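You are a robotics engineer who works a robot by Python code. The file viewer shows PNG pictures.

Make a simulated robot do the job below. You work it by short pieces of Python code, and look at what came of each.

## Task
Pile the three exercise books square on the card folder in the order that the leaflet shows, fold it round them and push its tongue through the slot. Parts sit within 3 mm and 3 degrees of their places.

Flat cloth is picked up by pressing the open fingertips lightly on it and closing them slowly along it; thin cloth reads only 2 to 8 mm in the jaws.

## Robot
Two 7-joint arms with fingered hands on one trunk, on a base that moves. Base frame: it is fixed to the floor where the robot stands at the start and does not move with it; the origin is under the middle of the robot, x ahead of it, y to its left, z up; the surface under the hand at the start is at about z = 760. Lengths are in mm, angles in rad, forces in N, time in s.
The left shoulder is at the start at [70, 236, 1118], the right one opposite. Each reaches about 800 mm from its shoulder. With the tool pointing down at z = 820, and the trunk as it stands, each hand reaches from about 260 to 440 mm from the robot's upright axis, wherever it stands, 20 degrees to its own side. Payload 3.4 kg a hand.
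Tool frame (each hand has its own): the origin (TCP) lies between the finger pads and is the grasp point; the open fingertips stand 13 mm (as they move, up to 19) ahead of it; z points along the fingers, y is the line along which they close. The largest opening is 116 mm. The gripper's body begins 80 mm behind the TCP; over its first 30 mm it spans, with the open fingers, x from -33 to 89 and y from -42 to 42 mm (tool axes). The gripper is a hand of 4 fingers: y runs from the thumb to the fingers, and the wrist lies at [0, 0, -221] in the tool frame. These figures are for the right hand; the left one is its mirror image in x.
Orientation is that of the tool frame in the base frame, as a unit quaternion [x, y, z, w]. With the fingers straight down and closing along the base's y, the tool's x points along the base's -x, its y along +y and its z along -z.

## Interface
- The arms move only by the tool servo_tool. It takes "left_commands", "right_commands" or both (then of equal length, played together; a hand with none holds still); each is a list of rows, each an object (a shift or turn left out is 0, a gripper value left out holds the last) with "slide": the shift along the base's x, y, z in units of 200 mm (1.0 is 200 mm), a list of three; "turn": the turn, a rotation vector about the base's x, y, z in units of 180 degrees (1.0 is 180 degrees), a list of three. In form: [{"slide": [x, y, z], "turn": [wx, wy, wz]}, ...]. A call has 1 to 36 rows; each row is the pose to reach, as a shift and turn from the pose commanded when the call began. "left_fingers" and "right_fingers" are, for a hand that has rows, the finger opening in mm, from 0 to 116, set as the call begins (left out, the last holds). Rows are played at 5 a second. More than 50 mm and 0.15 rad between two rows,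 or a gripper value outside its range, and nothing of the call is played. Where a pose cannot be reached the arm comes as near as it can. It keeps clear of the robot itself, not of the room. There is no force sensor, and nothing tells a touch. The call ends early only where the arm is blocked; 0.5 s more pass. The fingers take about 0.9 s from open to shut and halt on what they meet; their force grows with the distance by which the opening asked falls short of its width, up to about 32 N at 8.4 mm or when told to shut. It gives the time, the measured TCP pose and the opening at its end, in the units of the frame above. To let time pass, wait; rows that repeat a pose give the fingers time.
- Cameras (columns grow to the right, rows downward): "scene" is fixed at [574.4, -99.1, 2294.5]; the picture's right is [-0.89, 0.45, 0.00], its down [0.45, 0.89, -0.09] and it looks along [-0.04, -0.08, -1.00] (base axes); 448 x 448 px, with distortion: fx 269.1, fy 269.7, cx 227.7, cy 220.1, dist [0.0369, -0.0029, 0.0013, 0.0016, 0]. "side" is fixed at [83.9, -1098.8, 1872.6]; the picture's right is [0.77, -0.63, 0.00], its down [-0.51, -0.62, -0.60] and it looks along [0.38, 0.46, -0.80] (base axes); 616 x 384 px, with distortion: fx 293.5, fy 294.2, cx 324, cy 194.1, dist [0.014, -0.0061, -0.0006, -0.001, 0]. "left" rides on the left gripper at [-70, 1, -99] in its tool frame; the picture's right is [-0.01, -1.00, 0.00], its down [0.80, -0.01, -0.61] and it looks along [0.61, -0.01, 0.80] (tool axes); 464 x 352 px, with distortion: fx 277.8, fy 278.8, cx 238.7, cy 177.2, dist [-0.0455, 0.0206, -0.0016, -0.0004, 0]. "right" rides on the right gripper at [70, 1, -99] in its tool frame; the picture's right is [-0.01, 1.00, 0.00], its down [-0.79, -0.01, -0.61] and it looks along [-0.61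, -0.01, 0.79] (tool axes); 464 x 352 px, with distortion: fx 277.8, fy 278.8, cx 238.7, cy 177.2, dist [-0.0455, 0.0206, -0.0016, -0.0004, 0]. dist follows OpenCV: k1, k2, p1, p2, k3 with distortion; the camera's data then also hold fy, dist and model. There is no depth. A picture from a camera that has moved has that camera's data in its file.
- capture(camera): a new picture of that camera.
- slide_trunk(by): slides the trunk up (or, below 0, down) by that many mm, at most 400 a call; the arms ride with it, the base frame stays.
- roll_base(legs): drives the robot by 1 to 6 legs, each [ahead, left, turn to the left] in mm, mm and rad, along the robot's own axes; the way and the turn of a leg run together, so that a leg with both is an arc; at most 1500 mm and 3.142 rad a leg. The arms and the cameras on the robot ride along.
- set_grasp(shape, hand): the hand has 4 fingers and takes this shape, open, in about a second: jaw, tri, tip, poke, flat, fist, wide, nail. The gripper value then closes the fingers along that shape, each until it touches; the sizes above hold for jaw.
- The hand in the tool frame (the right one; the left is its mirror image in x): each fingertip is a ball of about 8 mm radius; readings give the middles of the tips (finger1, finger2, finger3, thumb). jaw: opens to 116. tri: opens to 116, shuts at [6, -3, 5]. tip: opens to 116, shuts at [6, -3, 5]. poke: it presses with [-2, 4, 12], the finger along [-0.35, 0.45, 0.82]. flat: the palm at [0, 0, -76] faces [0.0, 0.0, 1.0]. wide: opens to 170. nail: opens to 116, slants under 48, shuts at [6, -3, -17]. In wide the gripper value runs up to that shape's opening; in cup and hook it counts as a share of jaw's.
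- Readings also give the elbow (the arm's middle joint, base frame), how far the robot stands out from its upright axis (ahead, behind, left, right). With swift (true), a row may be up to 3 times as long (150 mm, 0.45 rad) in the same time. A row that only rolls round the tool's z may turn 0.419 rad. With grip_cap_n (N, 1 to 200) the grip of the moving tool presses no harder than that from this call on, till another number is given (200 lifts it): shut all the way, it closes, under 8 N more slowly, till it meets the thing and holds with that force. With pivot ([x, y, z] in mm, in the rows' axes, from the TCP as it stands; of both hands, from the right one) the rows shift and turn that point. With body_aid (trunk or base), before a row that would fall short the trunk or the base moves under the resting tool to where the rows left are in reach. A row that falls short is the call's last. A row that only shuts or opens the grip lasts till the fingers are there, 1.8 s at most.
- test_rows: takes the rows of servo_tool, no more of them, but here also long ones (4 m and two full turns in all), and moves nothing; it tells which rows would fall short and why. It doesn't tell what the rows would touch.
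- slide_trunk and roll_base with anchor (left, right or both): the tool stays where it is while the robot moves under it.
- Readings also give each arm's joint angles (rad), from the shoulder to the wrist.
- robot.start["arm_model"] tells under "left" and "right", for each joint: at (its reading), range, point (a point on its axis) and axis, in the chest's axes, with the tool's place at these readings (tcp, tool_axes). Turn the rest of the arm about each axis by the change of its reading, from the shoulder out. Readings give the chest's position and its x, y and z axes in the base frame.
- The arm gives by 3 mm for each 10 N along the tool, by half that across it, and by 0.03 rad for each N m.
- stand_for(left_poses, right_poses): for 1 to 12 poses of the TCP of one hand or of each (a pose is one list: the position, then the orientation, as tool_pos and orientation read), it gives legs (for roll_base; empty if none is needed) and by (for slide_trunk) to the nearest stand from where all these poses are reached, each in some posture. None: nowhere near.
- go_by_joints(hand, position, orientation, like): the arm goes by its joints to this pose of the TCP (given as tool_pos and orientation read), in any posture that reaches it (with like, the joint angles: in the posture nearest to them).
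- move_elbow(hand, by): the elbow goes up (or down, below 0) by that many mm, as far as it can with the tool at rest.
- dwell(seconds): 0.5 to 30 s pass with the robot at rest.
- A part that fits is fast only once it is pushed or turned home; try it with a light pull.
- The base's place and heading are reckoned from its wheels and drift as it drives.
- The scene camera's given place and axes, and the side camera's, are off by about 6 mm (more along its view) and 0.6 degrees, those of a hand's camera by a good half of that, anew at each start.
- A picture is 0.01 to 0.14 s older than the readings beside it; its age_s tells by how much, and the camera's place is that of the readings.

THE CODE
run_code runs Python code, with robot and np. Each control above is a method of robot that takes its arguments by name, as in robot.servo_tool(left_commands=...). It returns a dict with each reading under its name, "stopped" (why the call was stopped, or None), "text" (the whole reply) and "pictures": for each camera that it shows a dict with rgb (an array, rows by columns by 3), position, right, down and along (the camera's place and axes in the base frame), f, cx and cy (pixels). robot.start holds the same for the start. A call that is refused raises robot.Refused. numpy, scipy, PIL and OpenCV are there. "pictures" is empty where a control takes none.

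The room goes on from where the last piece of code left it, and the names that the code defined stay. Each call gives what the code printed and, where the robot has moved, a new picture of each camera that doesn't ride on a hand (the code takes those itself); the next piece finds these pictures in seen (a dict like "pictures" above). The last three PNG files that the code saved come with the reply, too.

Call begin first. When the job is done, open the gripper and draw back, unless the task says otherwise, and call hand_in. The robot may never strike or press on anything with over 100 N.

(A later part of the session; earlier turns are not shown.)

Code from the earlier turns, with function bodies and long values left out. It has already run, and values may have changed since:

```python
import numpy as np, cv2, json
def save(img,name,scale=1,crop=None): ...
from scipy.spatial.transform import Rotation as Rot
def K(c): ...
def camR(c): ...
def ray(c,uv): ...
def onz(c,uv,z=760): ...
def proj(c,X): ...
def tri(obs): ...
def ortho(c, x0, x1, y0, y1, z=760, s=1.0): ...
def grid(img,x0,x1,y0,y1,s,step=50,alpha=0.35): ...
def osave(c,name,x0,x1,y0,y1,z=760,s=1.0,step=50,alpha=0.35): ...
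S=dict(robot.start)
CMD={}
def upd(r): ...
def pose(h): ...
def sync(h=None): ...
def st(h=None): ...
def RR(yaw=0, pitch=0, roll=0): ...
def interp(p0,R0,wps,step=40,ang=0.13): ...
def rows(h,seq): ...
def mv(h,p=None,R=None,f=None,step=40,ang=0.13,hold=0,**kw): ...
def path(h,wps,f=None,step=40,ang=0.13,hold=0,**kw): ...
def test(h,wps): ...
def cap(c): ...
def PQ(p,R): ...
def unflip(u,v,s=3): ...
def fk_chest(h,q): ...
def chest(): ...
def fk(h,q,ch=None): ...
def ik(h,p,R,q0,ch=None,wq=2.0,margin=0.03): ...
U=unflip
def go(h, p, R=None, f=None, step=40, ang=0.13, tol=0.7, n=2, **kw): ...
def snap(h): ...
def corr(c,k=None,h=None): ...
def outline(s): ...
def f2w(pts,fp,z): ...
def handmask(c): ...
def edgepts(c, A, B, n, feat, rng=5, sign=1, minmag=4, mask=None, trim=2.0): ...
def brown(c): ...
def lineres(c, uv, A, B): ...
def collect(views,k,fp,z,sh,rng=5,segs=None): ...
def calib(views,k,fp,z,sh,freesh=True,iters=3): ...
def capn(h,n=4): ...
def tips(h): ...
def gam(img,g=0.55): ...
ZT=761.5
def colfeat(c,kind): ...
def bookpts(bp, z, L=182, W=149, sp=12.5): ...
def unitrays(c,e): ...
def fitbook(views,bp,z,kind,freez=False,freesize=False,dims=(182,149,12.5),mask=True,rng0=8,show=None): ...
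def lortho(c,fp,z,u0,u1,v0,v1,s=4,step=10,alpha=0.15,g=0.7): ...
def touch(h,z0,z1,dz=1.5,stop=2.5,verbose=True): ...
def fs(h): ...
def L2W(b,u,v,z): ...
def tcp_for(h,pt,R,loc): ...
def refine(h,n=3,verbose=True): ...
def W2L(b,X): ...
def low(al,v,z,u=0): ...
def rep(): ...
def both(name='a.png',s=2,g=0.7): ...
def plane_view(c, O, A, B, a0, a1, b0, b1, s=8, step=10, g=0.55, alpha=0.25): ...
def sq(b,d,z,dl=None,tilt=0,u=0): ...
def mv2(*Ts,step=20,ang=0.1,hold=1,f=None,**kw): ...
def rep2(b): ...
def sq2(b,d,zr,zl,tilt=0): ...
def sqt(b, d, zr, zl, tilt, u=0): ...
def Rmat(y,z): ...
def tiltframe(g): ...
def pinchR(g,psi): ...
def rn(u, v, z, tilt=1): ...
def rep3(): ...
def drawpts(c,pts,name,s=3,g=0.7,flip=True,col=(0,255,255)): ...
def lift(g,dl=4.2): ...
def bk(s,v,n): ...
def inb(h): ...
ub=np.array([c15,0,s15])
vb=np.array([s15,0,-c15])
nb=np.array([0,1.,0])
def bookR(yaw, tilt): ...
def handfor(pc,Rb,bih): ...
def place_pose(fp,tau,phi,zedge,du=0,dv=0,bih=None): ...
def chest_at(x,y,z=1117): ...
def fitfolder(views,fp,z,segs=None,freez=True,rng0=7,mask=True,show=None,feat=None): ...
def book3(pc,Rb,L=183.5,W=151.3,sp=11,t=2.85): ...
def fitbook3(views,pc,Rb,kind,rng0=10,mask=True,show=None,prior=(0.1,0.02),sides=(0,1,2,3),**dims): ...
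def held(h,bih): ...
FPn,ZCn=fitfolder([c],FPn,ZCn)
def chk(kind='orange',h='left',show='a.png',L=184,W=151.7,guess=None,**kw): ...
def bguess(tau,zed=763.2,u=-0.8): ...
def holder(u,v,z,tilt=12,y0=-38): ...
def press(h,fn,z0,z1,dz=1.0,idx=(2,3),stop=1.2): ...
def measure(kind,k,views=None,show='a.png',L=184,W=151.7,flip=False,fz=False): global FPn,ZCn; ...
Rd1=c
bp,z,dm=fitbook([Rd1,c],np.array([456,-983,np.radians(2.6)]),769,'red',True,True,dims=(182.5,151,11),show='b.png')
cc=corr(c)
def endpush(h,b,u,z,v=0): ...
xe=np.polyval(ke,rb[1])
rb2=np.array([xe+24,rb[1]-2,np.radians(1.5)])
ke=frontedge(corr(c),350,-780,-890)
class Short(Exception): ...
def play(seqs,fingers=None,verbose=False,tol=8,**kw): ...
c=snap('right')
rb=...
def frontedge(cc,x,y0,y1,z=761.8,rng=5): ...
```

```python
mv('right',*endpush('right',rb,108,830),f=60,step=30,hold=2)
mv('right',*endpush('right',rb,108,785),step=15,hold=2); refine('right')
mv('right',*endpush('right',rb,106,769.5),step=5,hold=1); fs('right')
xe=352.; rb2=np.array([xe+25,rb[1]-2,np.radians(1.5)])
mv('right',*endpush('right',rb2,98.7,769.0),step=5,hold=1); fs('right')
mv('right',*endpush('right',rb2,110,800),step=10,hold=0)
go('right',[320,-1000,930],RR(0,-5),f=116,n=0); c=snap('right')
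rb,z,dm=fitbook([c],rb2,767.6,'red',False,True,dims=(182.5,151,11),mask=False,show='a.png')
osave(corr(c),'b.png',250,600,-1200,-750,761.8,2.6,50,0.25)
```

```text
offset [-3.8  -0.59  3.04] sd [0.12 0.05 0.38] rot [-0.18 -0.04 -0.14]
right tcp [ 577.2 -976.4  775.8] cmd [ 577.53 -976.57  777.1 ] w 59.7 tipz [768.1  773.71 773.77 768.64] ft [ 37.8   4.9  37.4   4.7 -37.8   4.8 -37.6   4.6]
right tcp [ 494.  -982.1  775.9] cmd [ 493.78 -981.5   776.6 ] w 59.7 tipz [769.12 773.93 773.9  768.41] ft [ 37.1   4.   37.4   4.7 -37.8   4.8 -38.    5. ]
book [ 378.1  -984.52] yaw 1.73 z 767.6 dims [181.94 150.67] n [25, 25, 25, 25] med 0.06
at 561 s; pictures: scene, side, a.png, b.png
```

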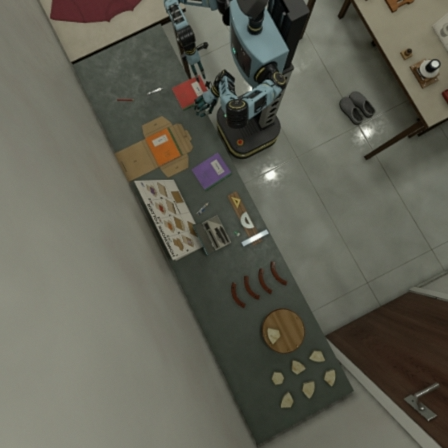

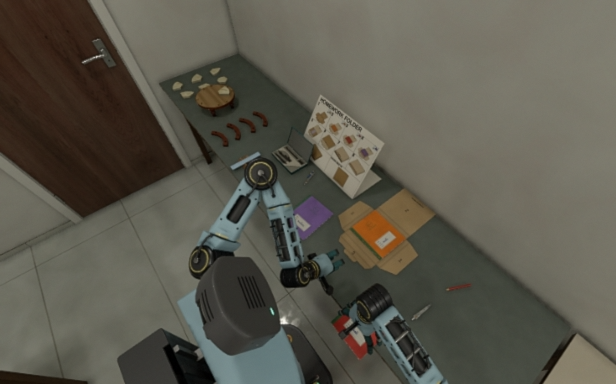

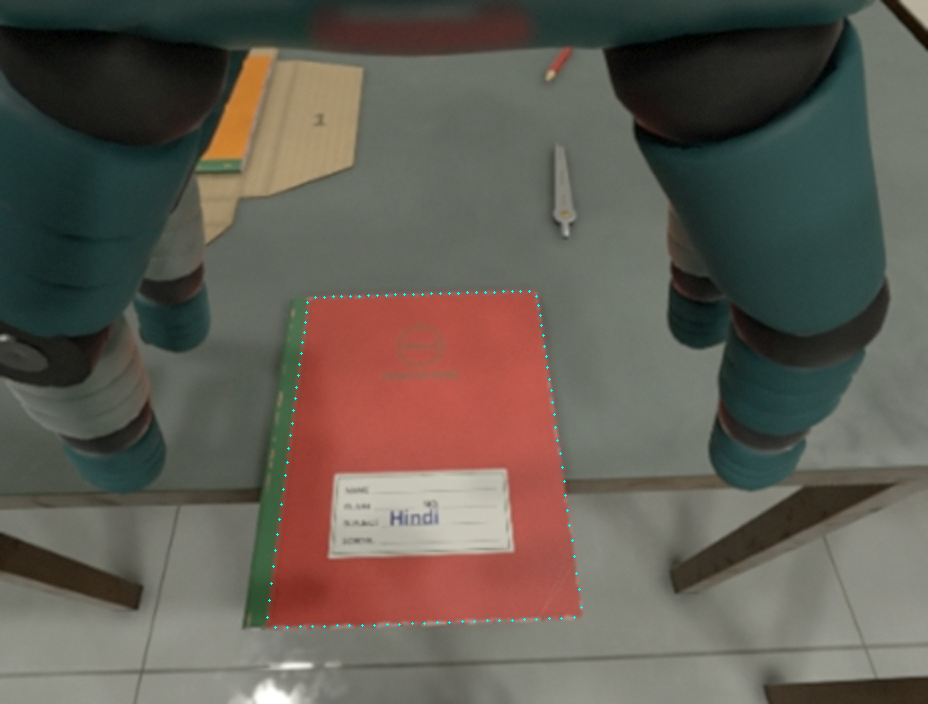

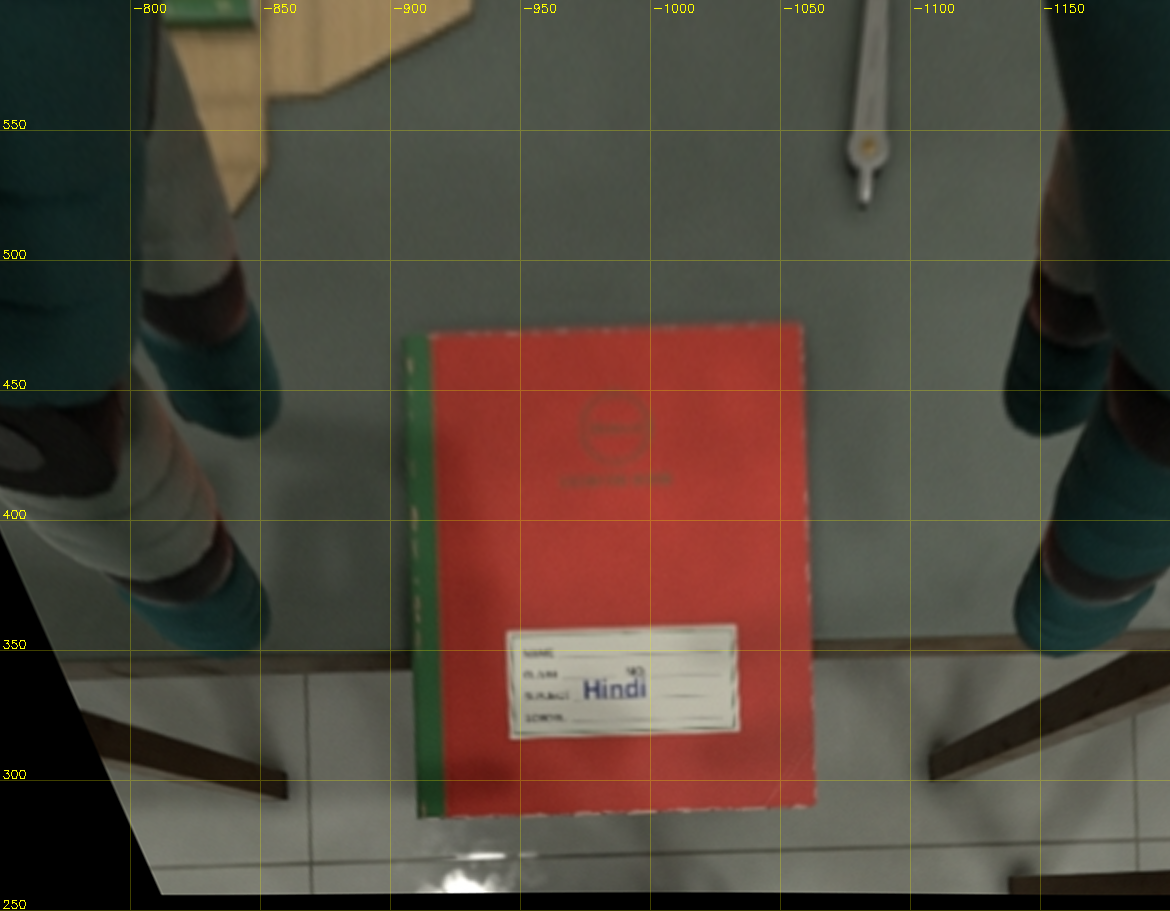

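```python
mv('right',[430,-1180,980],RR(30,0),step=30,hold=0)
r=upd(robot.roll_base(legs=[[-100,0,0]])); sync(); st()
def spinepinch(b,back=0,u=-61,v=52,zmid=762.8,tilt=8,psi=15):
    Z=Rot.from_euler('z',b[2]); A_=Z.apply([1,0,0]); W_=Z.apply([0,1,0]); N_=np.array([0,0,1.])
    zh=-W_*np.cos(np.radians(psi))+A_*np.sin(np.radians(psi))
    zz=zh*np.cos(np.radians(tilt))-N_*np.sin(np.radians(tilt))
    return L2W(b,u,v,zmid)-5*zz-back*zh,Rmat(N_,zz)
p,R=spinepinch(rb,70)
wps=[(np.array([330,-810,900]),Rot.from_rotvec(0.5*(R*CMD['left'][1].inv()).as_rotvec())*CMD['left'][1]),(p+np.array([-10,0,90]),R),(p,R),spinepinch(rb,0)]
test('left',wps)
```

```text
left [ 302.1 -791.7  905.8] x [0.13 0.97 0.21] y [ 0.65 -0.24  0.72] z [ 0.75  0.05 -0.66] w 11.2 q [ 2.07  0.41 -2.16  2.52  0.81 -1.48  1.99] el [ 202.5 -554.3 1217.5]
right [  326.1 -1179.4   977.8] x [-0.87 -0.5  -0.  ] y [-0.5   0.87  0.  ] z [ 0.  0. -1.] w 115.4 q [ 1.45  1.23 -1.14  2.    1.67 -1.87 -1.3 ] el [  104.3 -1367.3  1107.5]
t 565.5 base [-98.2, -886.1, 0.028] chest [-93.7, -887.2, 1108.1] out [474.0, 263.0, 397.0, 557.0]
left hand would fall short: row 1, 2, 3, 4 (row 1: joint 4 at its end (1 is at the shoulder); short by 34.0 mm and 0.681 rad; another posture of the arm reaches the last pose; with body_aid the robot looks for a place from which the rows are in reach)
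left fingertips at the last pose, as now bent (base frame): [[299.0, -941.0, 776.0], [335.0, -929.0, 775.0], [334.0, -926.0, 748.0], [297.0, -937.0, 748.0]]
at 565 s; pictures: scene, side
```

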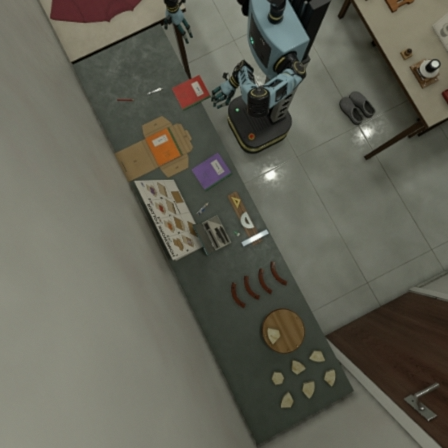

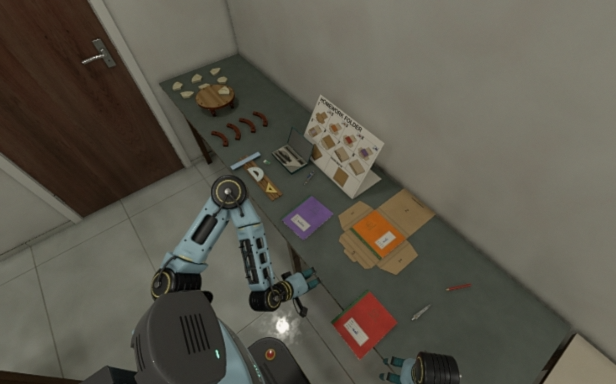

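```python
R0=CMD['left'][1]; p,R=spinepinch(rb,70)
Rh=Rot.from_rotvec(0.5*(R*R0.inv()).as_rotvec())*R0
wps=[(np.array([440,-800,900]),R0),(np.array([420,-850,890]),Rh),(np.array([330,-840,880]),R),(p+np.array([-12,0,80]),R),(p+np.array([-5,0,0]),R),spinepinch(rb,0)]
r=test('left',wps)
if 'every row' in r['text']:
    path('left',wps[:4],step=25,f=40,hold=1); st('left')
    a=snap('left'); save(gam(a['rgb'][::-1,::-1],0.8),'a.png',2)
```

```text
every row is in reach
left fingertips at the last pose, as now bent (base frame): [[299.0, -941.0, 776.0], [335.0, -929.0, 775.0], [334.0, -926.0, 748.0], [297.0, -937.0, 748.0]]
left [ 282.2 -862.4  843. ] x [0.96 0.29 0.  ] y [ 0.04 -0.14  0.99] z [ 0.29 -0.95 -0.14] w 38.7 q [ 0.32  1.01 -1.02  2.08 -0.6   0.33  1.33] el [  27.2 -428.9  956.2]
t 570.2 base [-98.3, -886.1, 0.028] chest [-93.3, -885.9, 1109.4] out [476.0, 263.0, 528.0, 556.0]
at 570 s; pictures: scene, side, a.png
```

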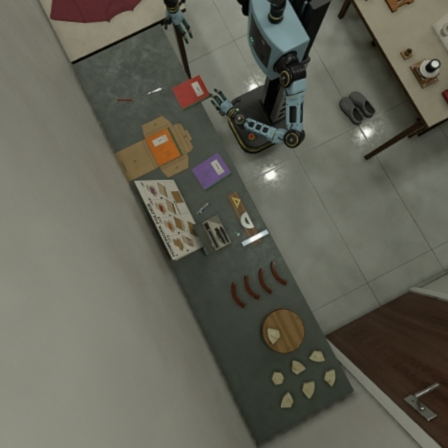

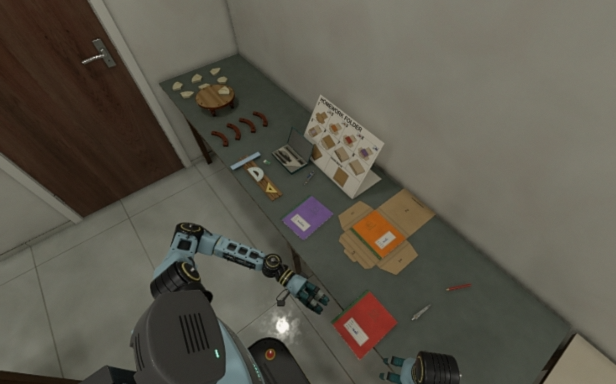

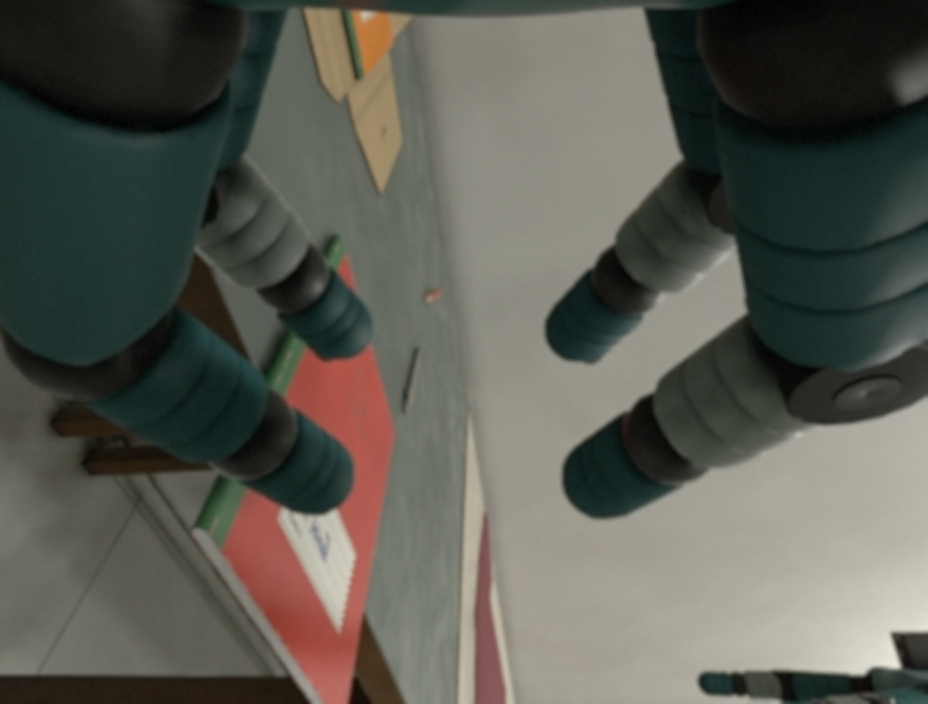

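```python
import inspect
st()
```

```text
left [ 282.2 -862.4  843. ] x [0.96 0.29 0.  ] y [ 0.04 -0.14  0.99] z [ 0.29 -0.95 -0.14] w 38.7 q [ 0.32  1.01 -1.02  2.08 -0.6   0.33  1.33] el [  27.2 -428.9  956.2]
right [  327.9 -1180.1   978. ] x [-0.87 -0.5  -0.  ] y [-0.5   0.87  0.  ] z [-0.  0. -1.] w 115.4 q [ 1.44  1.23 -1.14  1.99  1.67 -1.87 -1.3 ] el [  105.6 -1363.5  1107.2]
t 570.2 base [-98.3, -886.1, 0.028] chest [-93.3, -885.9, 1109.4] out [476.0, 263.0, 528.0, 556.0]
at 570 s; pictures: none, as the robot has not moved
```

```python
a,b=both('a.png')
print(rb,ub,vb,nb)
```

```text
[ 378.1  -984.52    0.03] [0.97 0.   0.26] [ 0.26  0.   -0.97] [0. 1. 0.]
at 570 s; pictures: a.png
```

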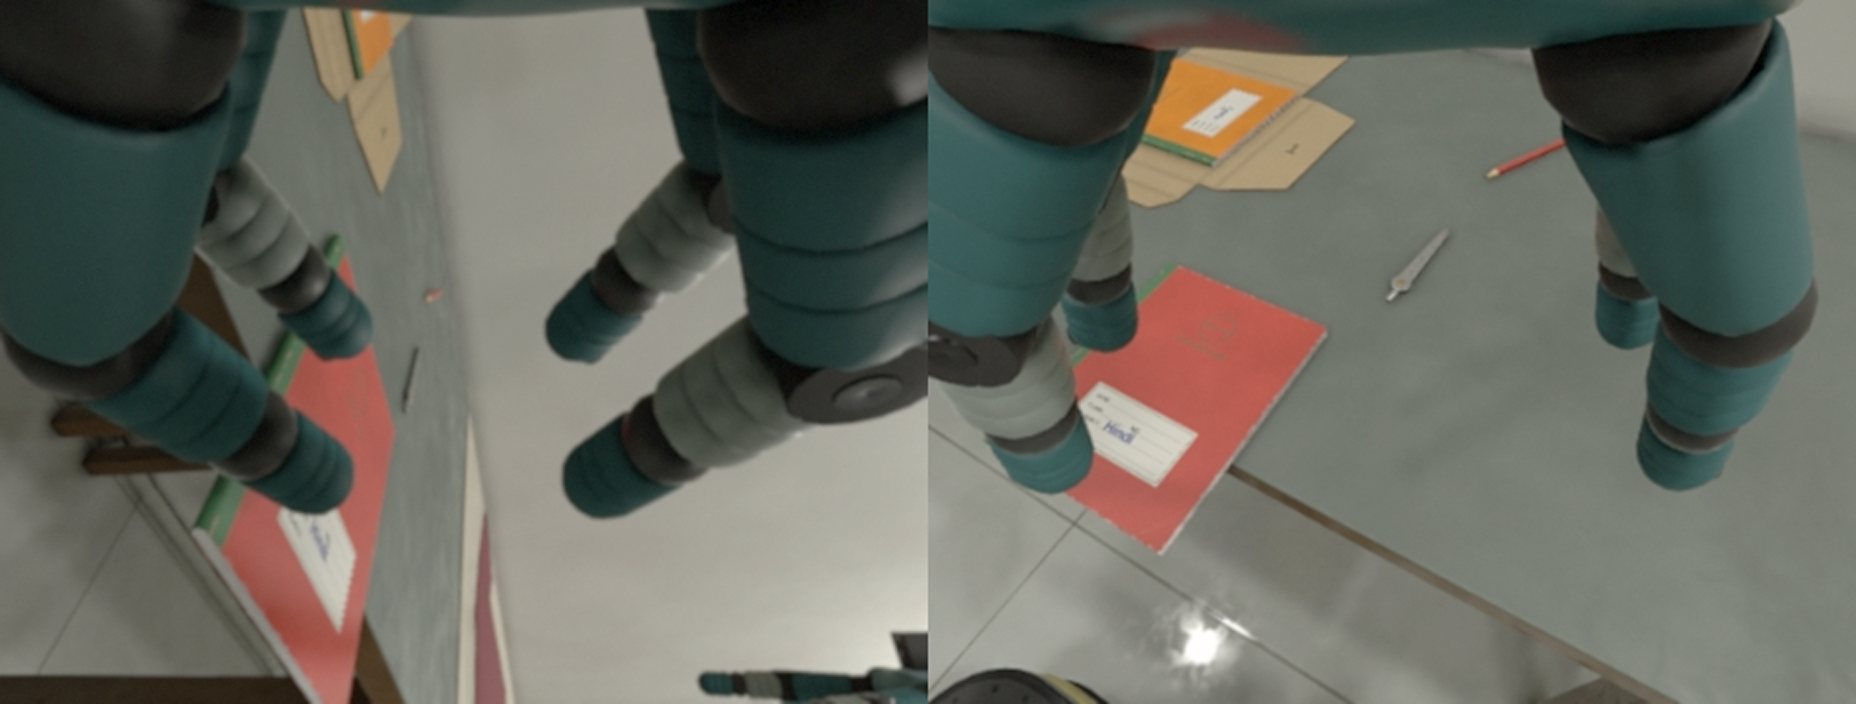

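```python
rb2,z2,dm=fitbook([a,b],rb,767.5,'red',False,False,dims=(184,151.7,11),show='a.png')
rb3,z3,dm=fitbook([b],rb,767.5,'red',False,False,dims=(184,151.7,11))
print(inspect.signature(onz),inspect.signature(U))
cb=corr(b)
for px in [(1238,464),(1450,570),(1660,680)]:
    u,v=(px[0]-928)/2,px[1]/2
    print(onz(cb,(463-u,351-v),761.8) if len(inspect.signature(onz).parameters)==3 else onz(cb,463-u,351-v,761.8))
```

```text
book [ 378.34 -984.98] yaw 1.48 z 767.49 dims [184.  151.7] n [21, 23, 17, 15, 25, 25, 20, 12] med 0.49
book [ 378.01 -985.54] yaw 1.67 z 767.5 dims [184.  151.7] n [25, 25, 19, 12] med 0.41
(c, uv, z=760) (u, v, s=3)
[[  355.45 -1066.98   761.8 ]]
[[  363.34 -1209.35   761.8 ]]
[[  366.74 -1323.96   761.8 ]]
at 570 s; pictures: a.png
```

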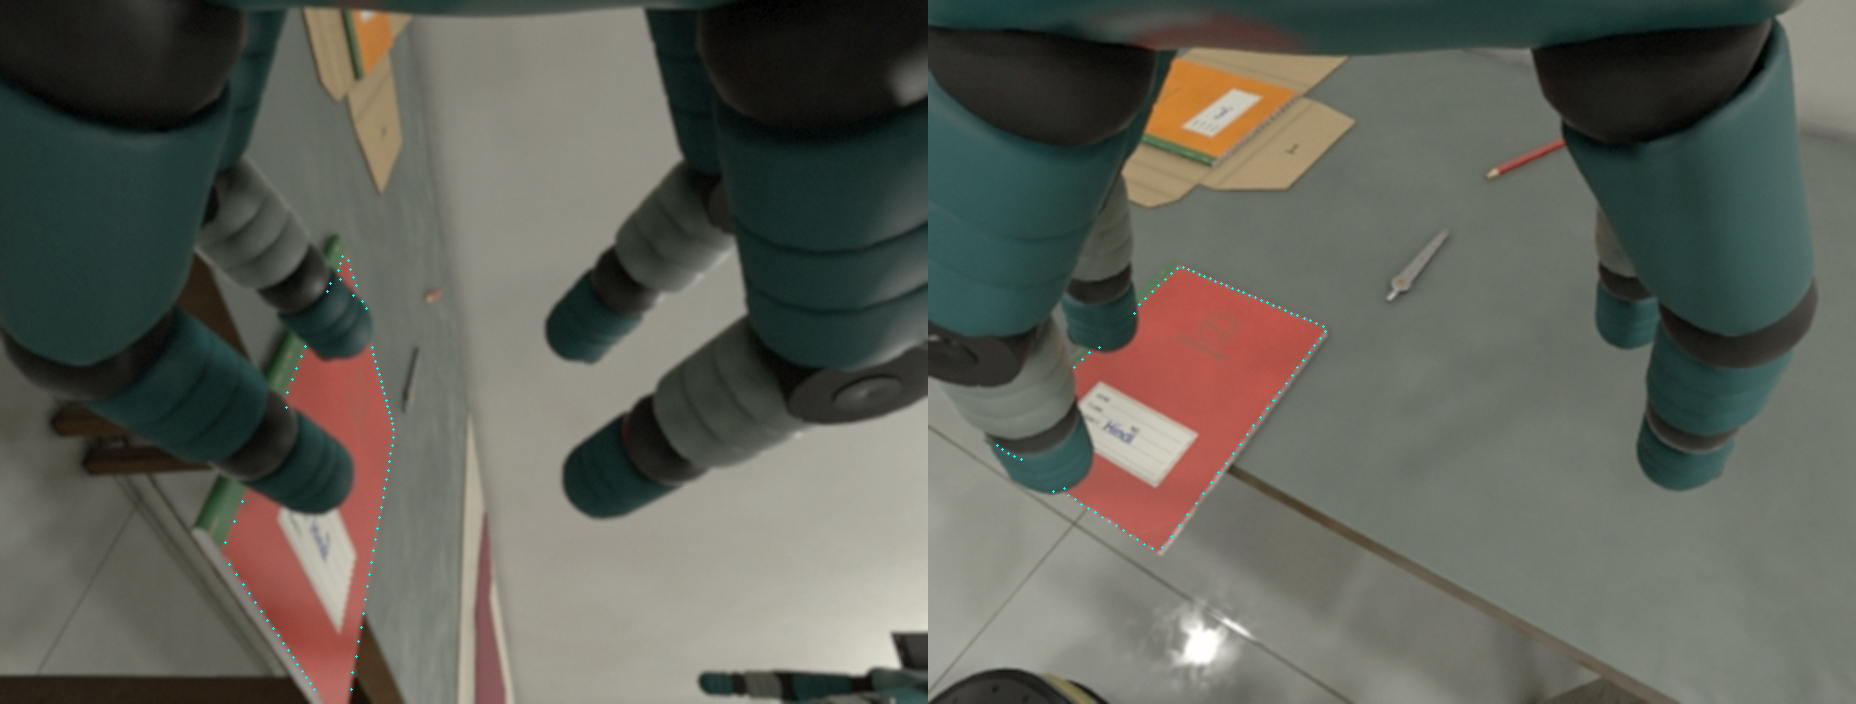

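```python
rb=np.array([378.2,-985.2,np.radians(1.58)])
p,R=spinepinch(rb,70)
mv('left',p+[-5,0,0],R,step=25,hold=2)
refine('left')
p,R=spinepinch(rb,40)
mv('left',p+[-2,0,0],R,step=12,hold=2)
fs('left'); print(tips('left'))
a,b=both('a.png')
```

```text
offset [ 0.7  -0.3  -1.33] sd [0.5  0.4  0.34] rot [ 0.12  0.17 -0.1 ]
left tcp [ 301.  -889.5  763.9] cmd [ 300.96 -891.82  763.5 ] w 38.7 tipz [790.85 791.17 735.3  735.66] ft [ 27.9   5.2  28.4   5.7 -28.1   5.2 -27.9   4.8]
[[ 286.24 -903.26  790.85]
 [ 321.82 -893.43  791.17]
 [ 319.31 -885.4   735.3 ]
 [ 282.26 -895.87  735.66]]
at 575 s; pictures: scene, side, a.png
```

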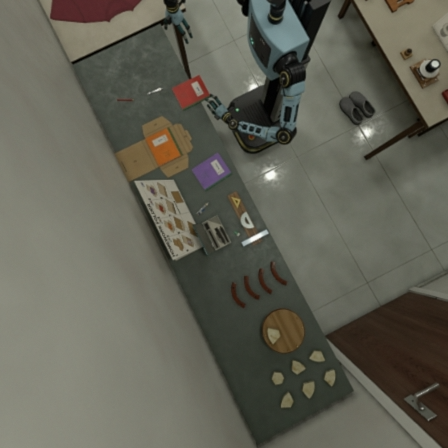

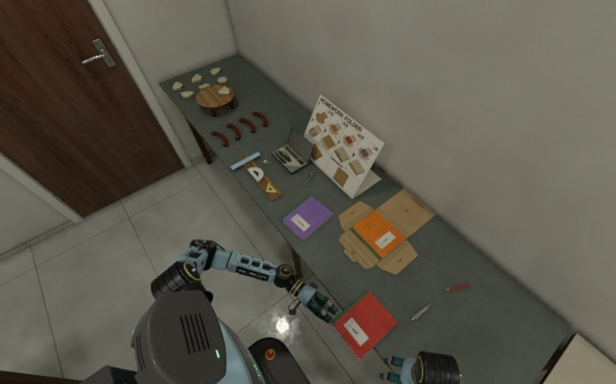

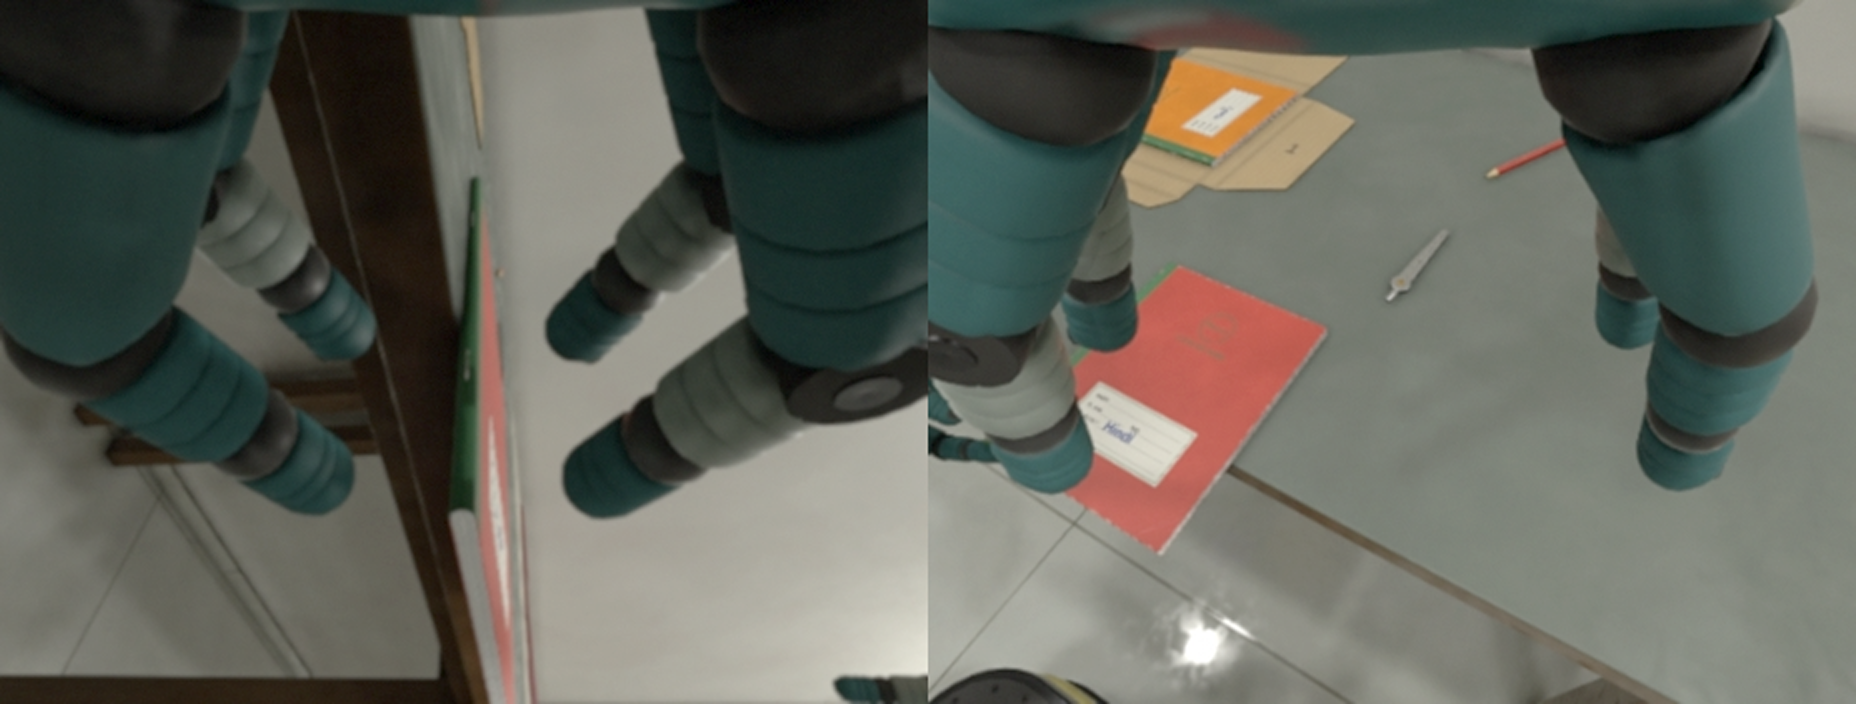

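```python
p,R=spinepinch(rb,0)
mv('left',p,R,step=8,hold=2)
fs('left'); print(tips('left'))
mv('left',f=14,hold=3,grip_cap_n=200)
fs('left')
mv('left',f=0,hold=5)
fs('left')
a,b=both('a.png')
```

```text
left tcp [ 314.9 -929.7  765.8] cmd [ 314.38 -930.16  763.5 ] w 38.7 tipz [792.74 793.07 737.2  737.55] ft [ 27.9   5.2  28.4   5.7 -28.1   5.2 -27.9   4.8]
[[ 300.18 -943.5   792.74]
 [ 335.72 -933.57  793.07]
 [ 333.2  -925.55  737.2 ]
 [ 296.18 -936.12  737.55]]
left tcp [ 314.8 -929.8  765.9] cmd [ 314.38 -930.16  763.5 ] w 14.0 tipz [779.68 779.63 749.99 750.55] ft [ 14.4   3.6  14.5   4.1 -15.3   5.1 -14.8   5.2]
left tcp [ 314.9 -929.9  765.9] cmd [ 314.38 -930.16  763.5 ] w 1.2 tipz [771.91 772.07 756.5  758.58] ft [ 6.6  3.8  6.8  4.1 -9.   3.5 -6.9  3.5]
at 581 s; pictures: scene, side, a.png
```

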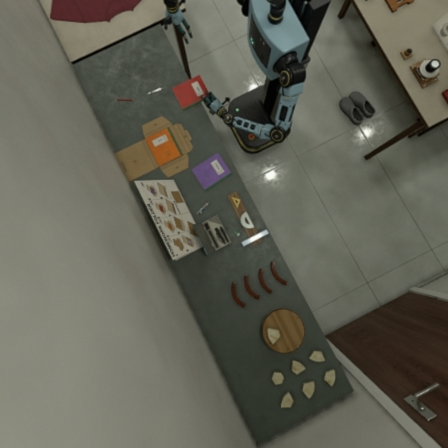

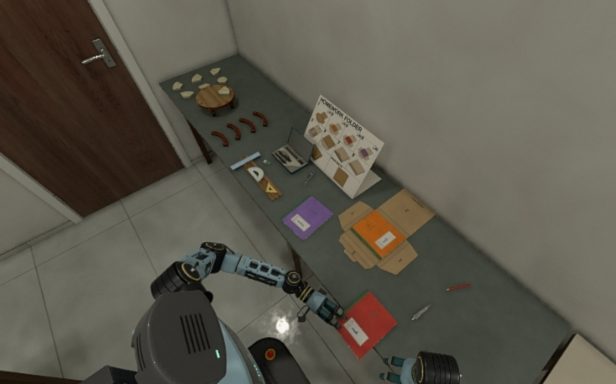

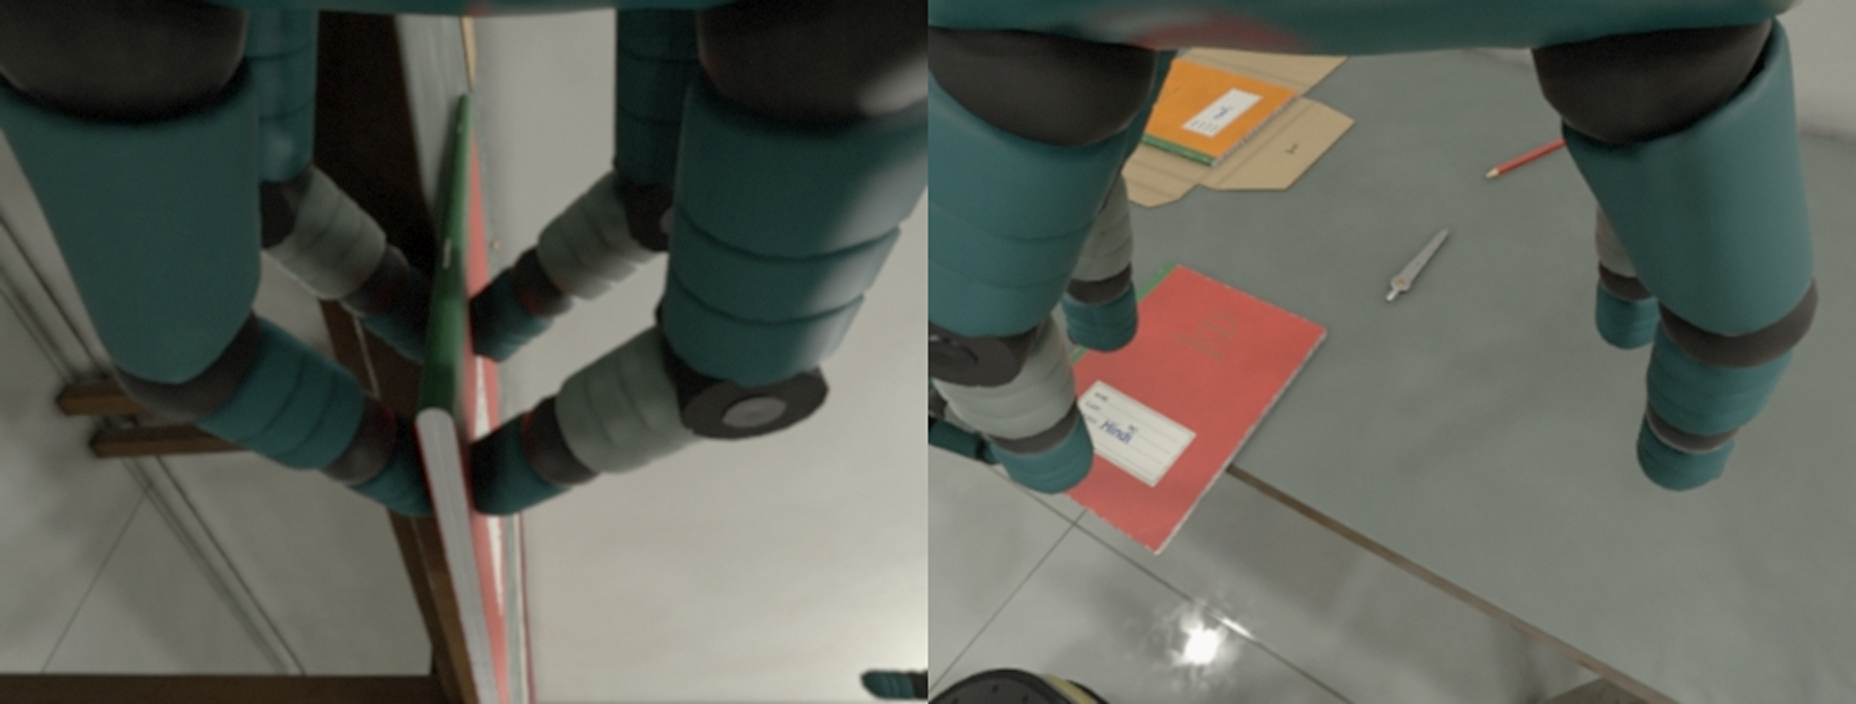

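```python
p,R=CMD['left']
mv('left',p+[0,0,50],R,step=6,hold=2)
fs('left')
BIH=(np.array([0,0,5.])+61*ub-52*vb, Rot.from_matrix(np.c_[ub,vb,nb]))
pc,Rb=held('left',BIH); print(pc,Rb.as_euler('ZYX',degrees=True))
a,b=both('a.png')
```

```text
left tcp [ 313.6 -928.4  814.7] cmd [ 314.38 -930.16  813.5 ] w 1.6 tipz [822.77 820.87 807.45 807.37] ft [ 8.7  3.9  6.8  4.1 -6.8  3.7 -6.9  3.5]
[ 377.13 -982.95  804.79] [1.61 2.06 7.76]
at 583 s; pictures: scene, side, a.png
```

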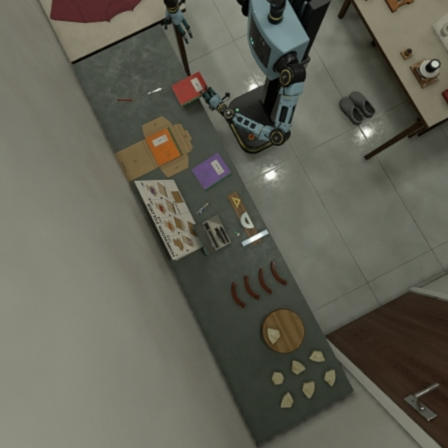

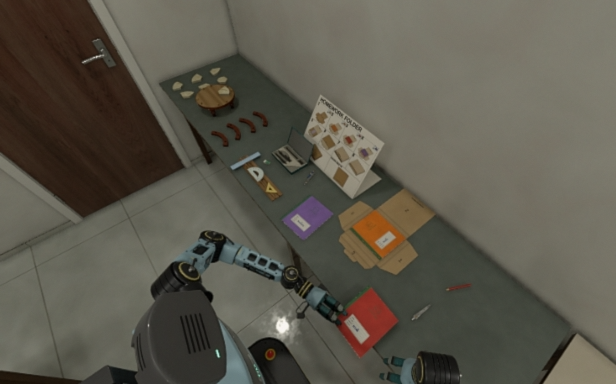

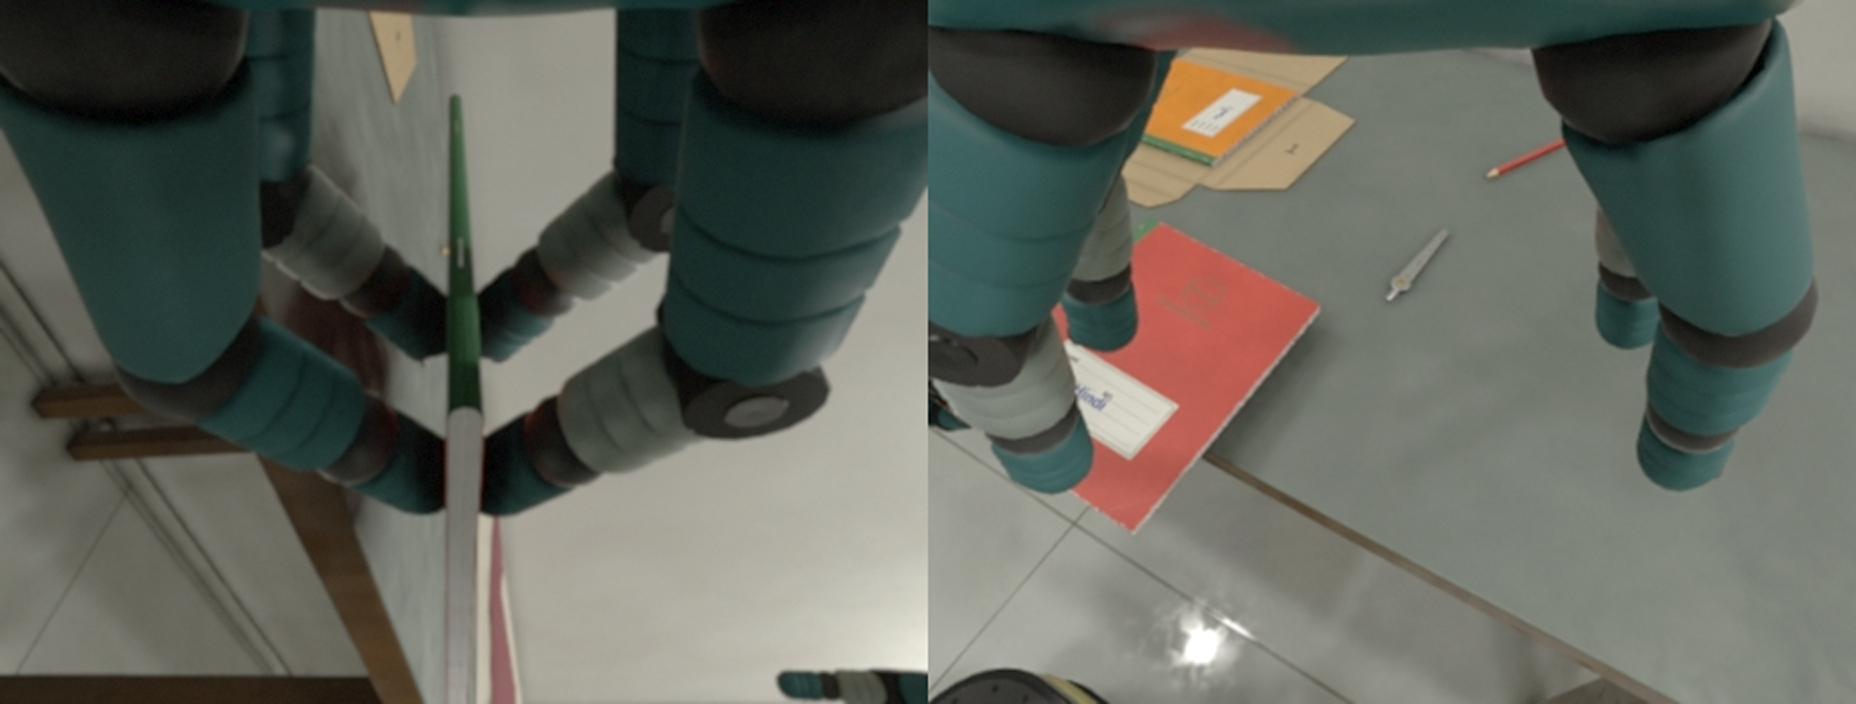

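```python
p,R=CMD['left']
mv('left',p+[0,0,120],R,step=15,hold=1)
Rc=bookR(90,35)*BIH[1].inv()
wps=[((380,-880,960),bookR(20,25)*BIH[1].inv()),((420,-850,960),bookR(55,35)*BIH[1].inv()),((430,-830,960),Rc)]
test('left',wps)
st()
```

```text
every row is in reach
left fingertips at the last pose, as now bent (base frame): [[441.0, -846.0, 961.0], [433.0, -809.0, 967.0], [425.0, -809.0, 956.0], [433.0, -846.0, 950.0]]
left [ 314.2 -928.7  934.2] x [0.96 0.28 0.  ] y [ 0.04 -0.13  0.99] z [ 0.28 -0.95 -0.14] w 1.6 q [ 1.06  0.92 -1.53  2.16 -0.64  0.04  1.74] el [ 128.6 -443.6 1018.3]
right [  328.  -1180.2   977.9] x [-0.87 -0.5  -0.  ] y [-0.5   0.87  0.  ] z [-0.  0. -1.] w 115.4 q [ 1.45  1.23 -1.14  1.99  1.67 -1.87 -1.3 ] el [  105.6 -1364.8  1107.6]
t 585.3 base [-98.3, -886.1, 0.028] chest [-93.0, -886.4, 1108.6] out [476.0, 263.0, 498.0, 556.0]
at 585 s; pictures: scene, side
```

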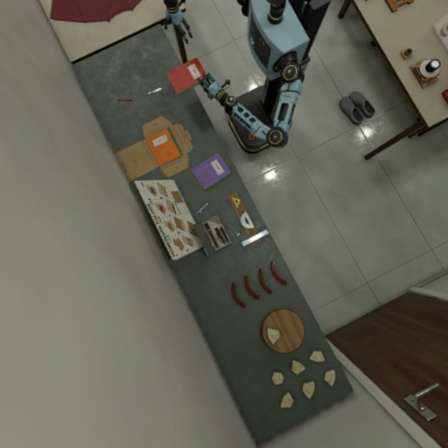

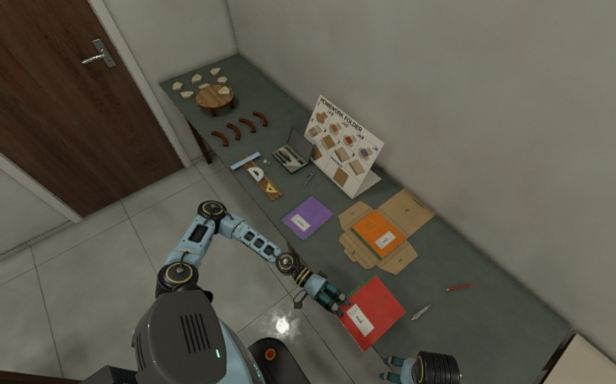

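```python
path('left',wps,step=20,ang=0.08,hold=2)
fs('left')
def rollto(x,y,hd=None,**kw):
    bx,by,bh=S['robot x, y, heading']
    d=Rot.from_euler('z',-bh).apply([x-bx,y-by,0])
    r=upd(robot.roll_base(legs=[[float(d[0]),float(d[1]),0.0]],**kw))
    if r.get('stopped'): print(r['stopped'])
    sync('left'); sync('right'); print('base',S['robot x, y, heading']); return r
rollto(67,-870)
st()
```

```text
left tcp [ 429.3 -829.8  961.6] cmd [ 430. -830.  960.] w 1.6 tipz [962.34 967.75 956.89 951.24] ft [ 7.4  4.5  6.8  4.1 -6.8  3.7 -6.9  3.5]
base [73.0, -871.7, 0.029]
left [ 598.  -812.4  959.7] x [-0.21  0.97  0.15] y [ 0.57 -0.    0.82] z [ 0.79  0.26 -0.55] w 1.6 q [ 2.1   0.15 -2.1   1.95  1.02 -1.46  2.  ] el [ 379.5 -609.1 1233.9]
right [  495.6 -1164.7   977.2] x [-0.86 -0.5  -0.  ] y [-0.5   0.86  0.01] z [-0.    0.01 -1.  ] w 115.4 q [ 1.43  1.23 -1.12  1.99  1.66 -1.88 -1.3 ] el [  271.2 -1348.4  1107.1]
t 592.5 base [73.0, -871.7, 0.029] chest [75.7, -871.4, 1110.0] out [551.0, 263.0, 320.0, 557.0]
at 593 s; pictures: scene, side
```

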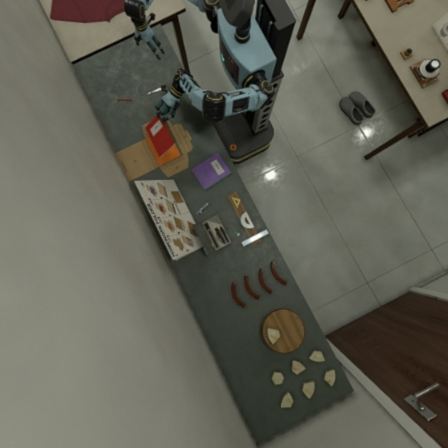

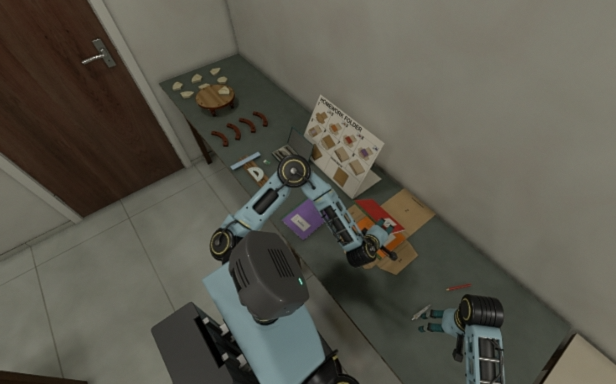

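```python
rollto(172,-822,anchor='left')
st()
upd(robot.set_grasp(shape='wide',hand='right')); sync('right')
test('right',[((680,-980,950),RR(70,0)),((720,-890,900),RR(92,0))])
test('left',[place_pose(FPn,35,0,790),place_pose(FPn,35,0,766),place_pose(FPn,20,18,766),place_pose(FPn,7,31.5,766)])
```

```text
base [172.4, -820.3, 0.027]
left [ 598.5 -813.7  960.8] x [-0.22  0.96  0.15] y [ 0.57 -0.    0.82] z [ 0.79  0.27 -0.55] w 1.6 q [ 2.09 -0.03 -1.94  2.08  1.16 -1.71  2.21] el [ 479.4 -614.4 1233.9]
right [  597.5 -1114.6   976.4] x [-0.86 -0.5  -0.  ] y [-0.5   0.86  0.01] z [ 0.    0.01 -1.  ] w 115.4 q [ 1.43  1.23 -1.12  2.    1.66 -1.88 -1.3 ] el [  371.1 -1303.   1105.1]
t 595.7 base [172.4, -820.3, 0.027] chest [173.8, -822.4, 1109.6] out [476.0, 263.0, 294.0, 557.0]
every row is in reach
right fingertips at the last pose, as now bent (base frame): [[626.0, -913.0, 914.0], [627.0, -875.0, 913.0], [809.0, -869.0, 911.0], [814.0, -906.0, 915.0]]
every row is in reach
left fingertips at the last pose, as now bent (base frame): [[622.0, -835.0, 789.0], [612.0, -798.0, 790.0], [603.0, -800.0, 779.0], [614.0, -837.0, 778.0]]
at 597 s; pictures: scene, side
```

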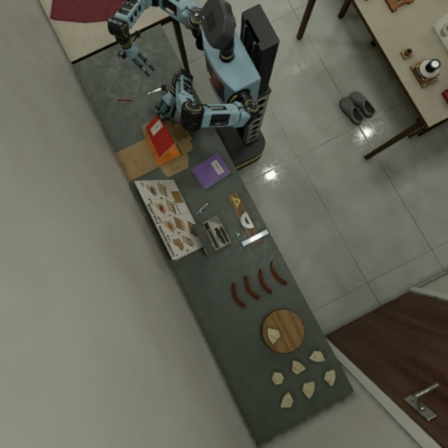

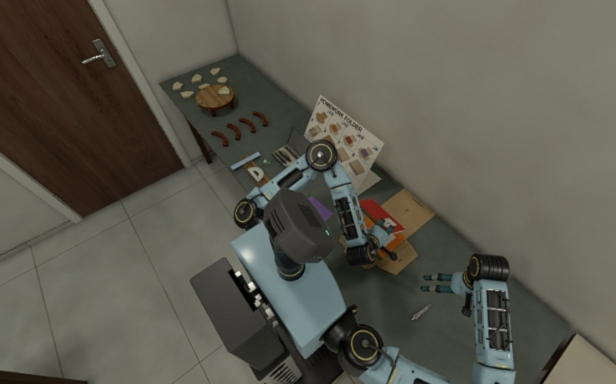

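```python
path('right',[((680,-980,950),RR(70,0)),((720,-895,900),RR(92,0))],step=30,hold=2)
c=snap('right')
FPn,ZCn=fitfolder([c],FPn,ZCn,rng0=10,show='b.png')
pc,Rb=fitbook3([c],*held('left',BIH),'red',rng0=10,L=184,W=151.7,show='a.png')
print(pc,Rb.as_euler('ZYX',degrees=True)); print(held('left',BIH)[0],held('left',BIH)[1].as_euler('ZYX',degrees=True))
```

```text
folder [ 737.62 -752.75] yaw 1.59 z 764.66 n 147 med 0.07
shift [-2.56  0.23  0.62] rot deg [ 0.21  3.52 -0.19] n [13, 10] med 0.07
[ 641.92 -750.61  929.34] [90.07 -0.47 38.46]
[ 644.48 -750.84  928.72] [90.28 -0.25 34.94]
at 600 s; pictures: scene, side, b.png, a.png
```

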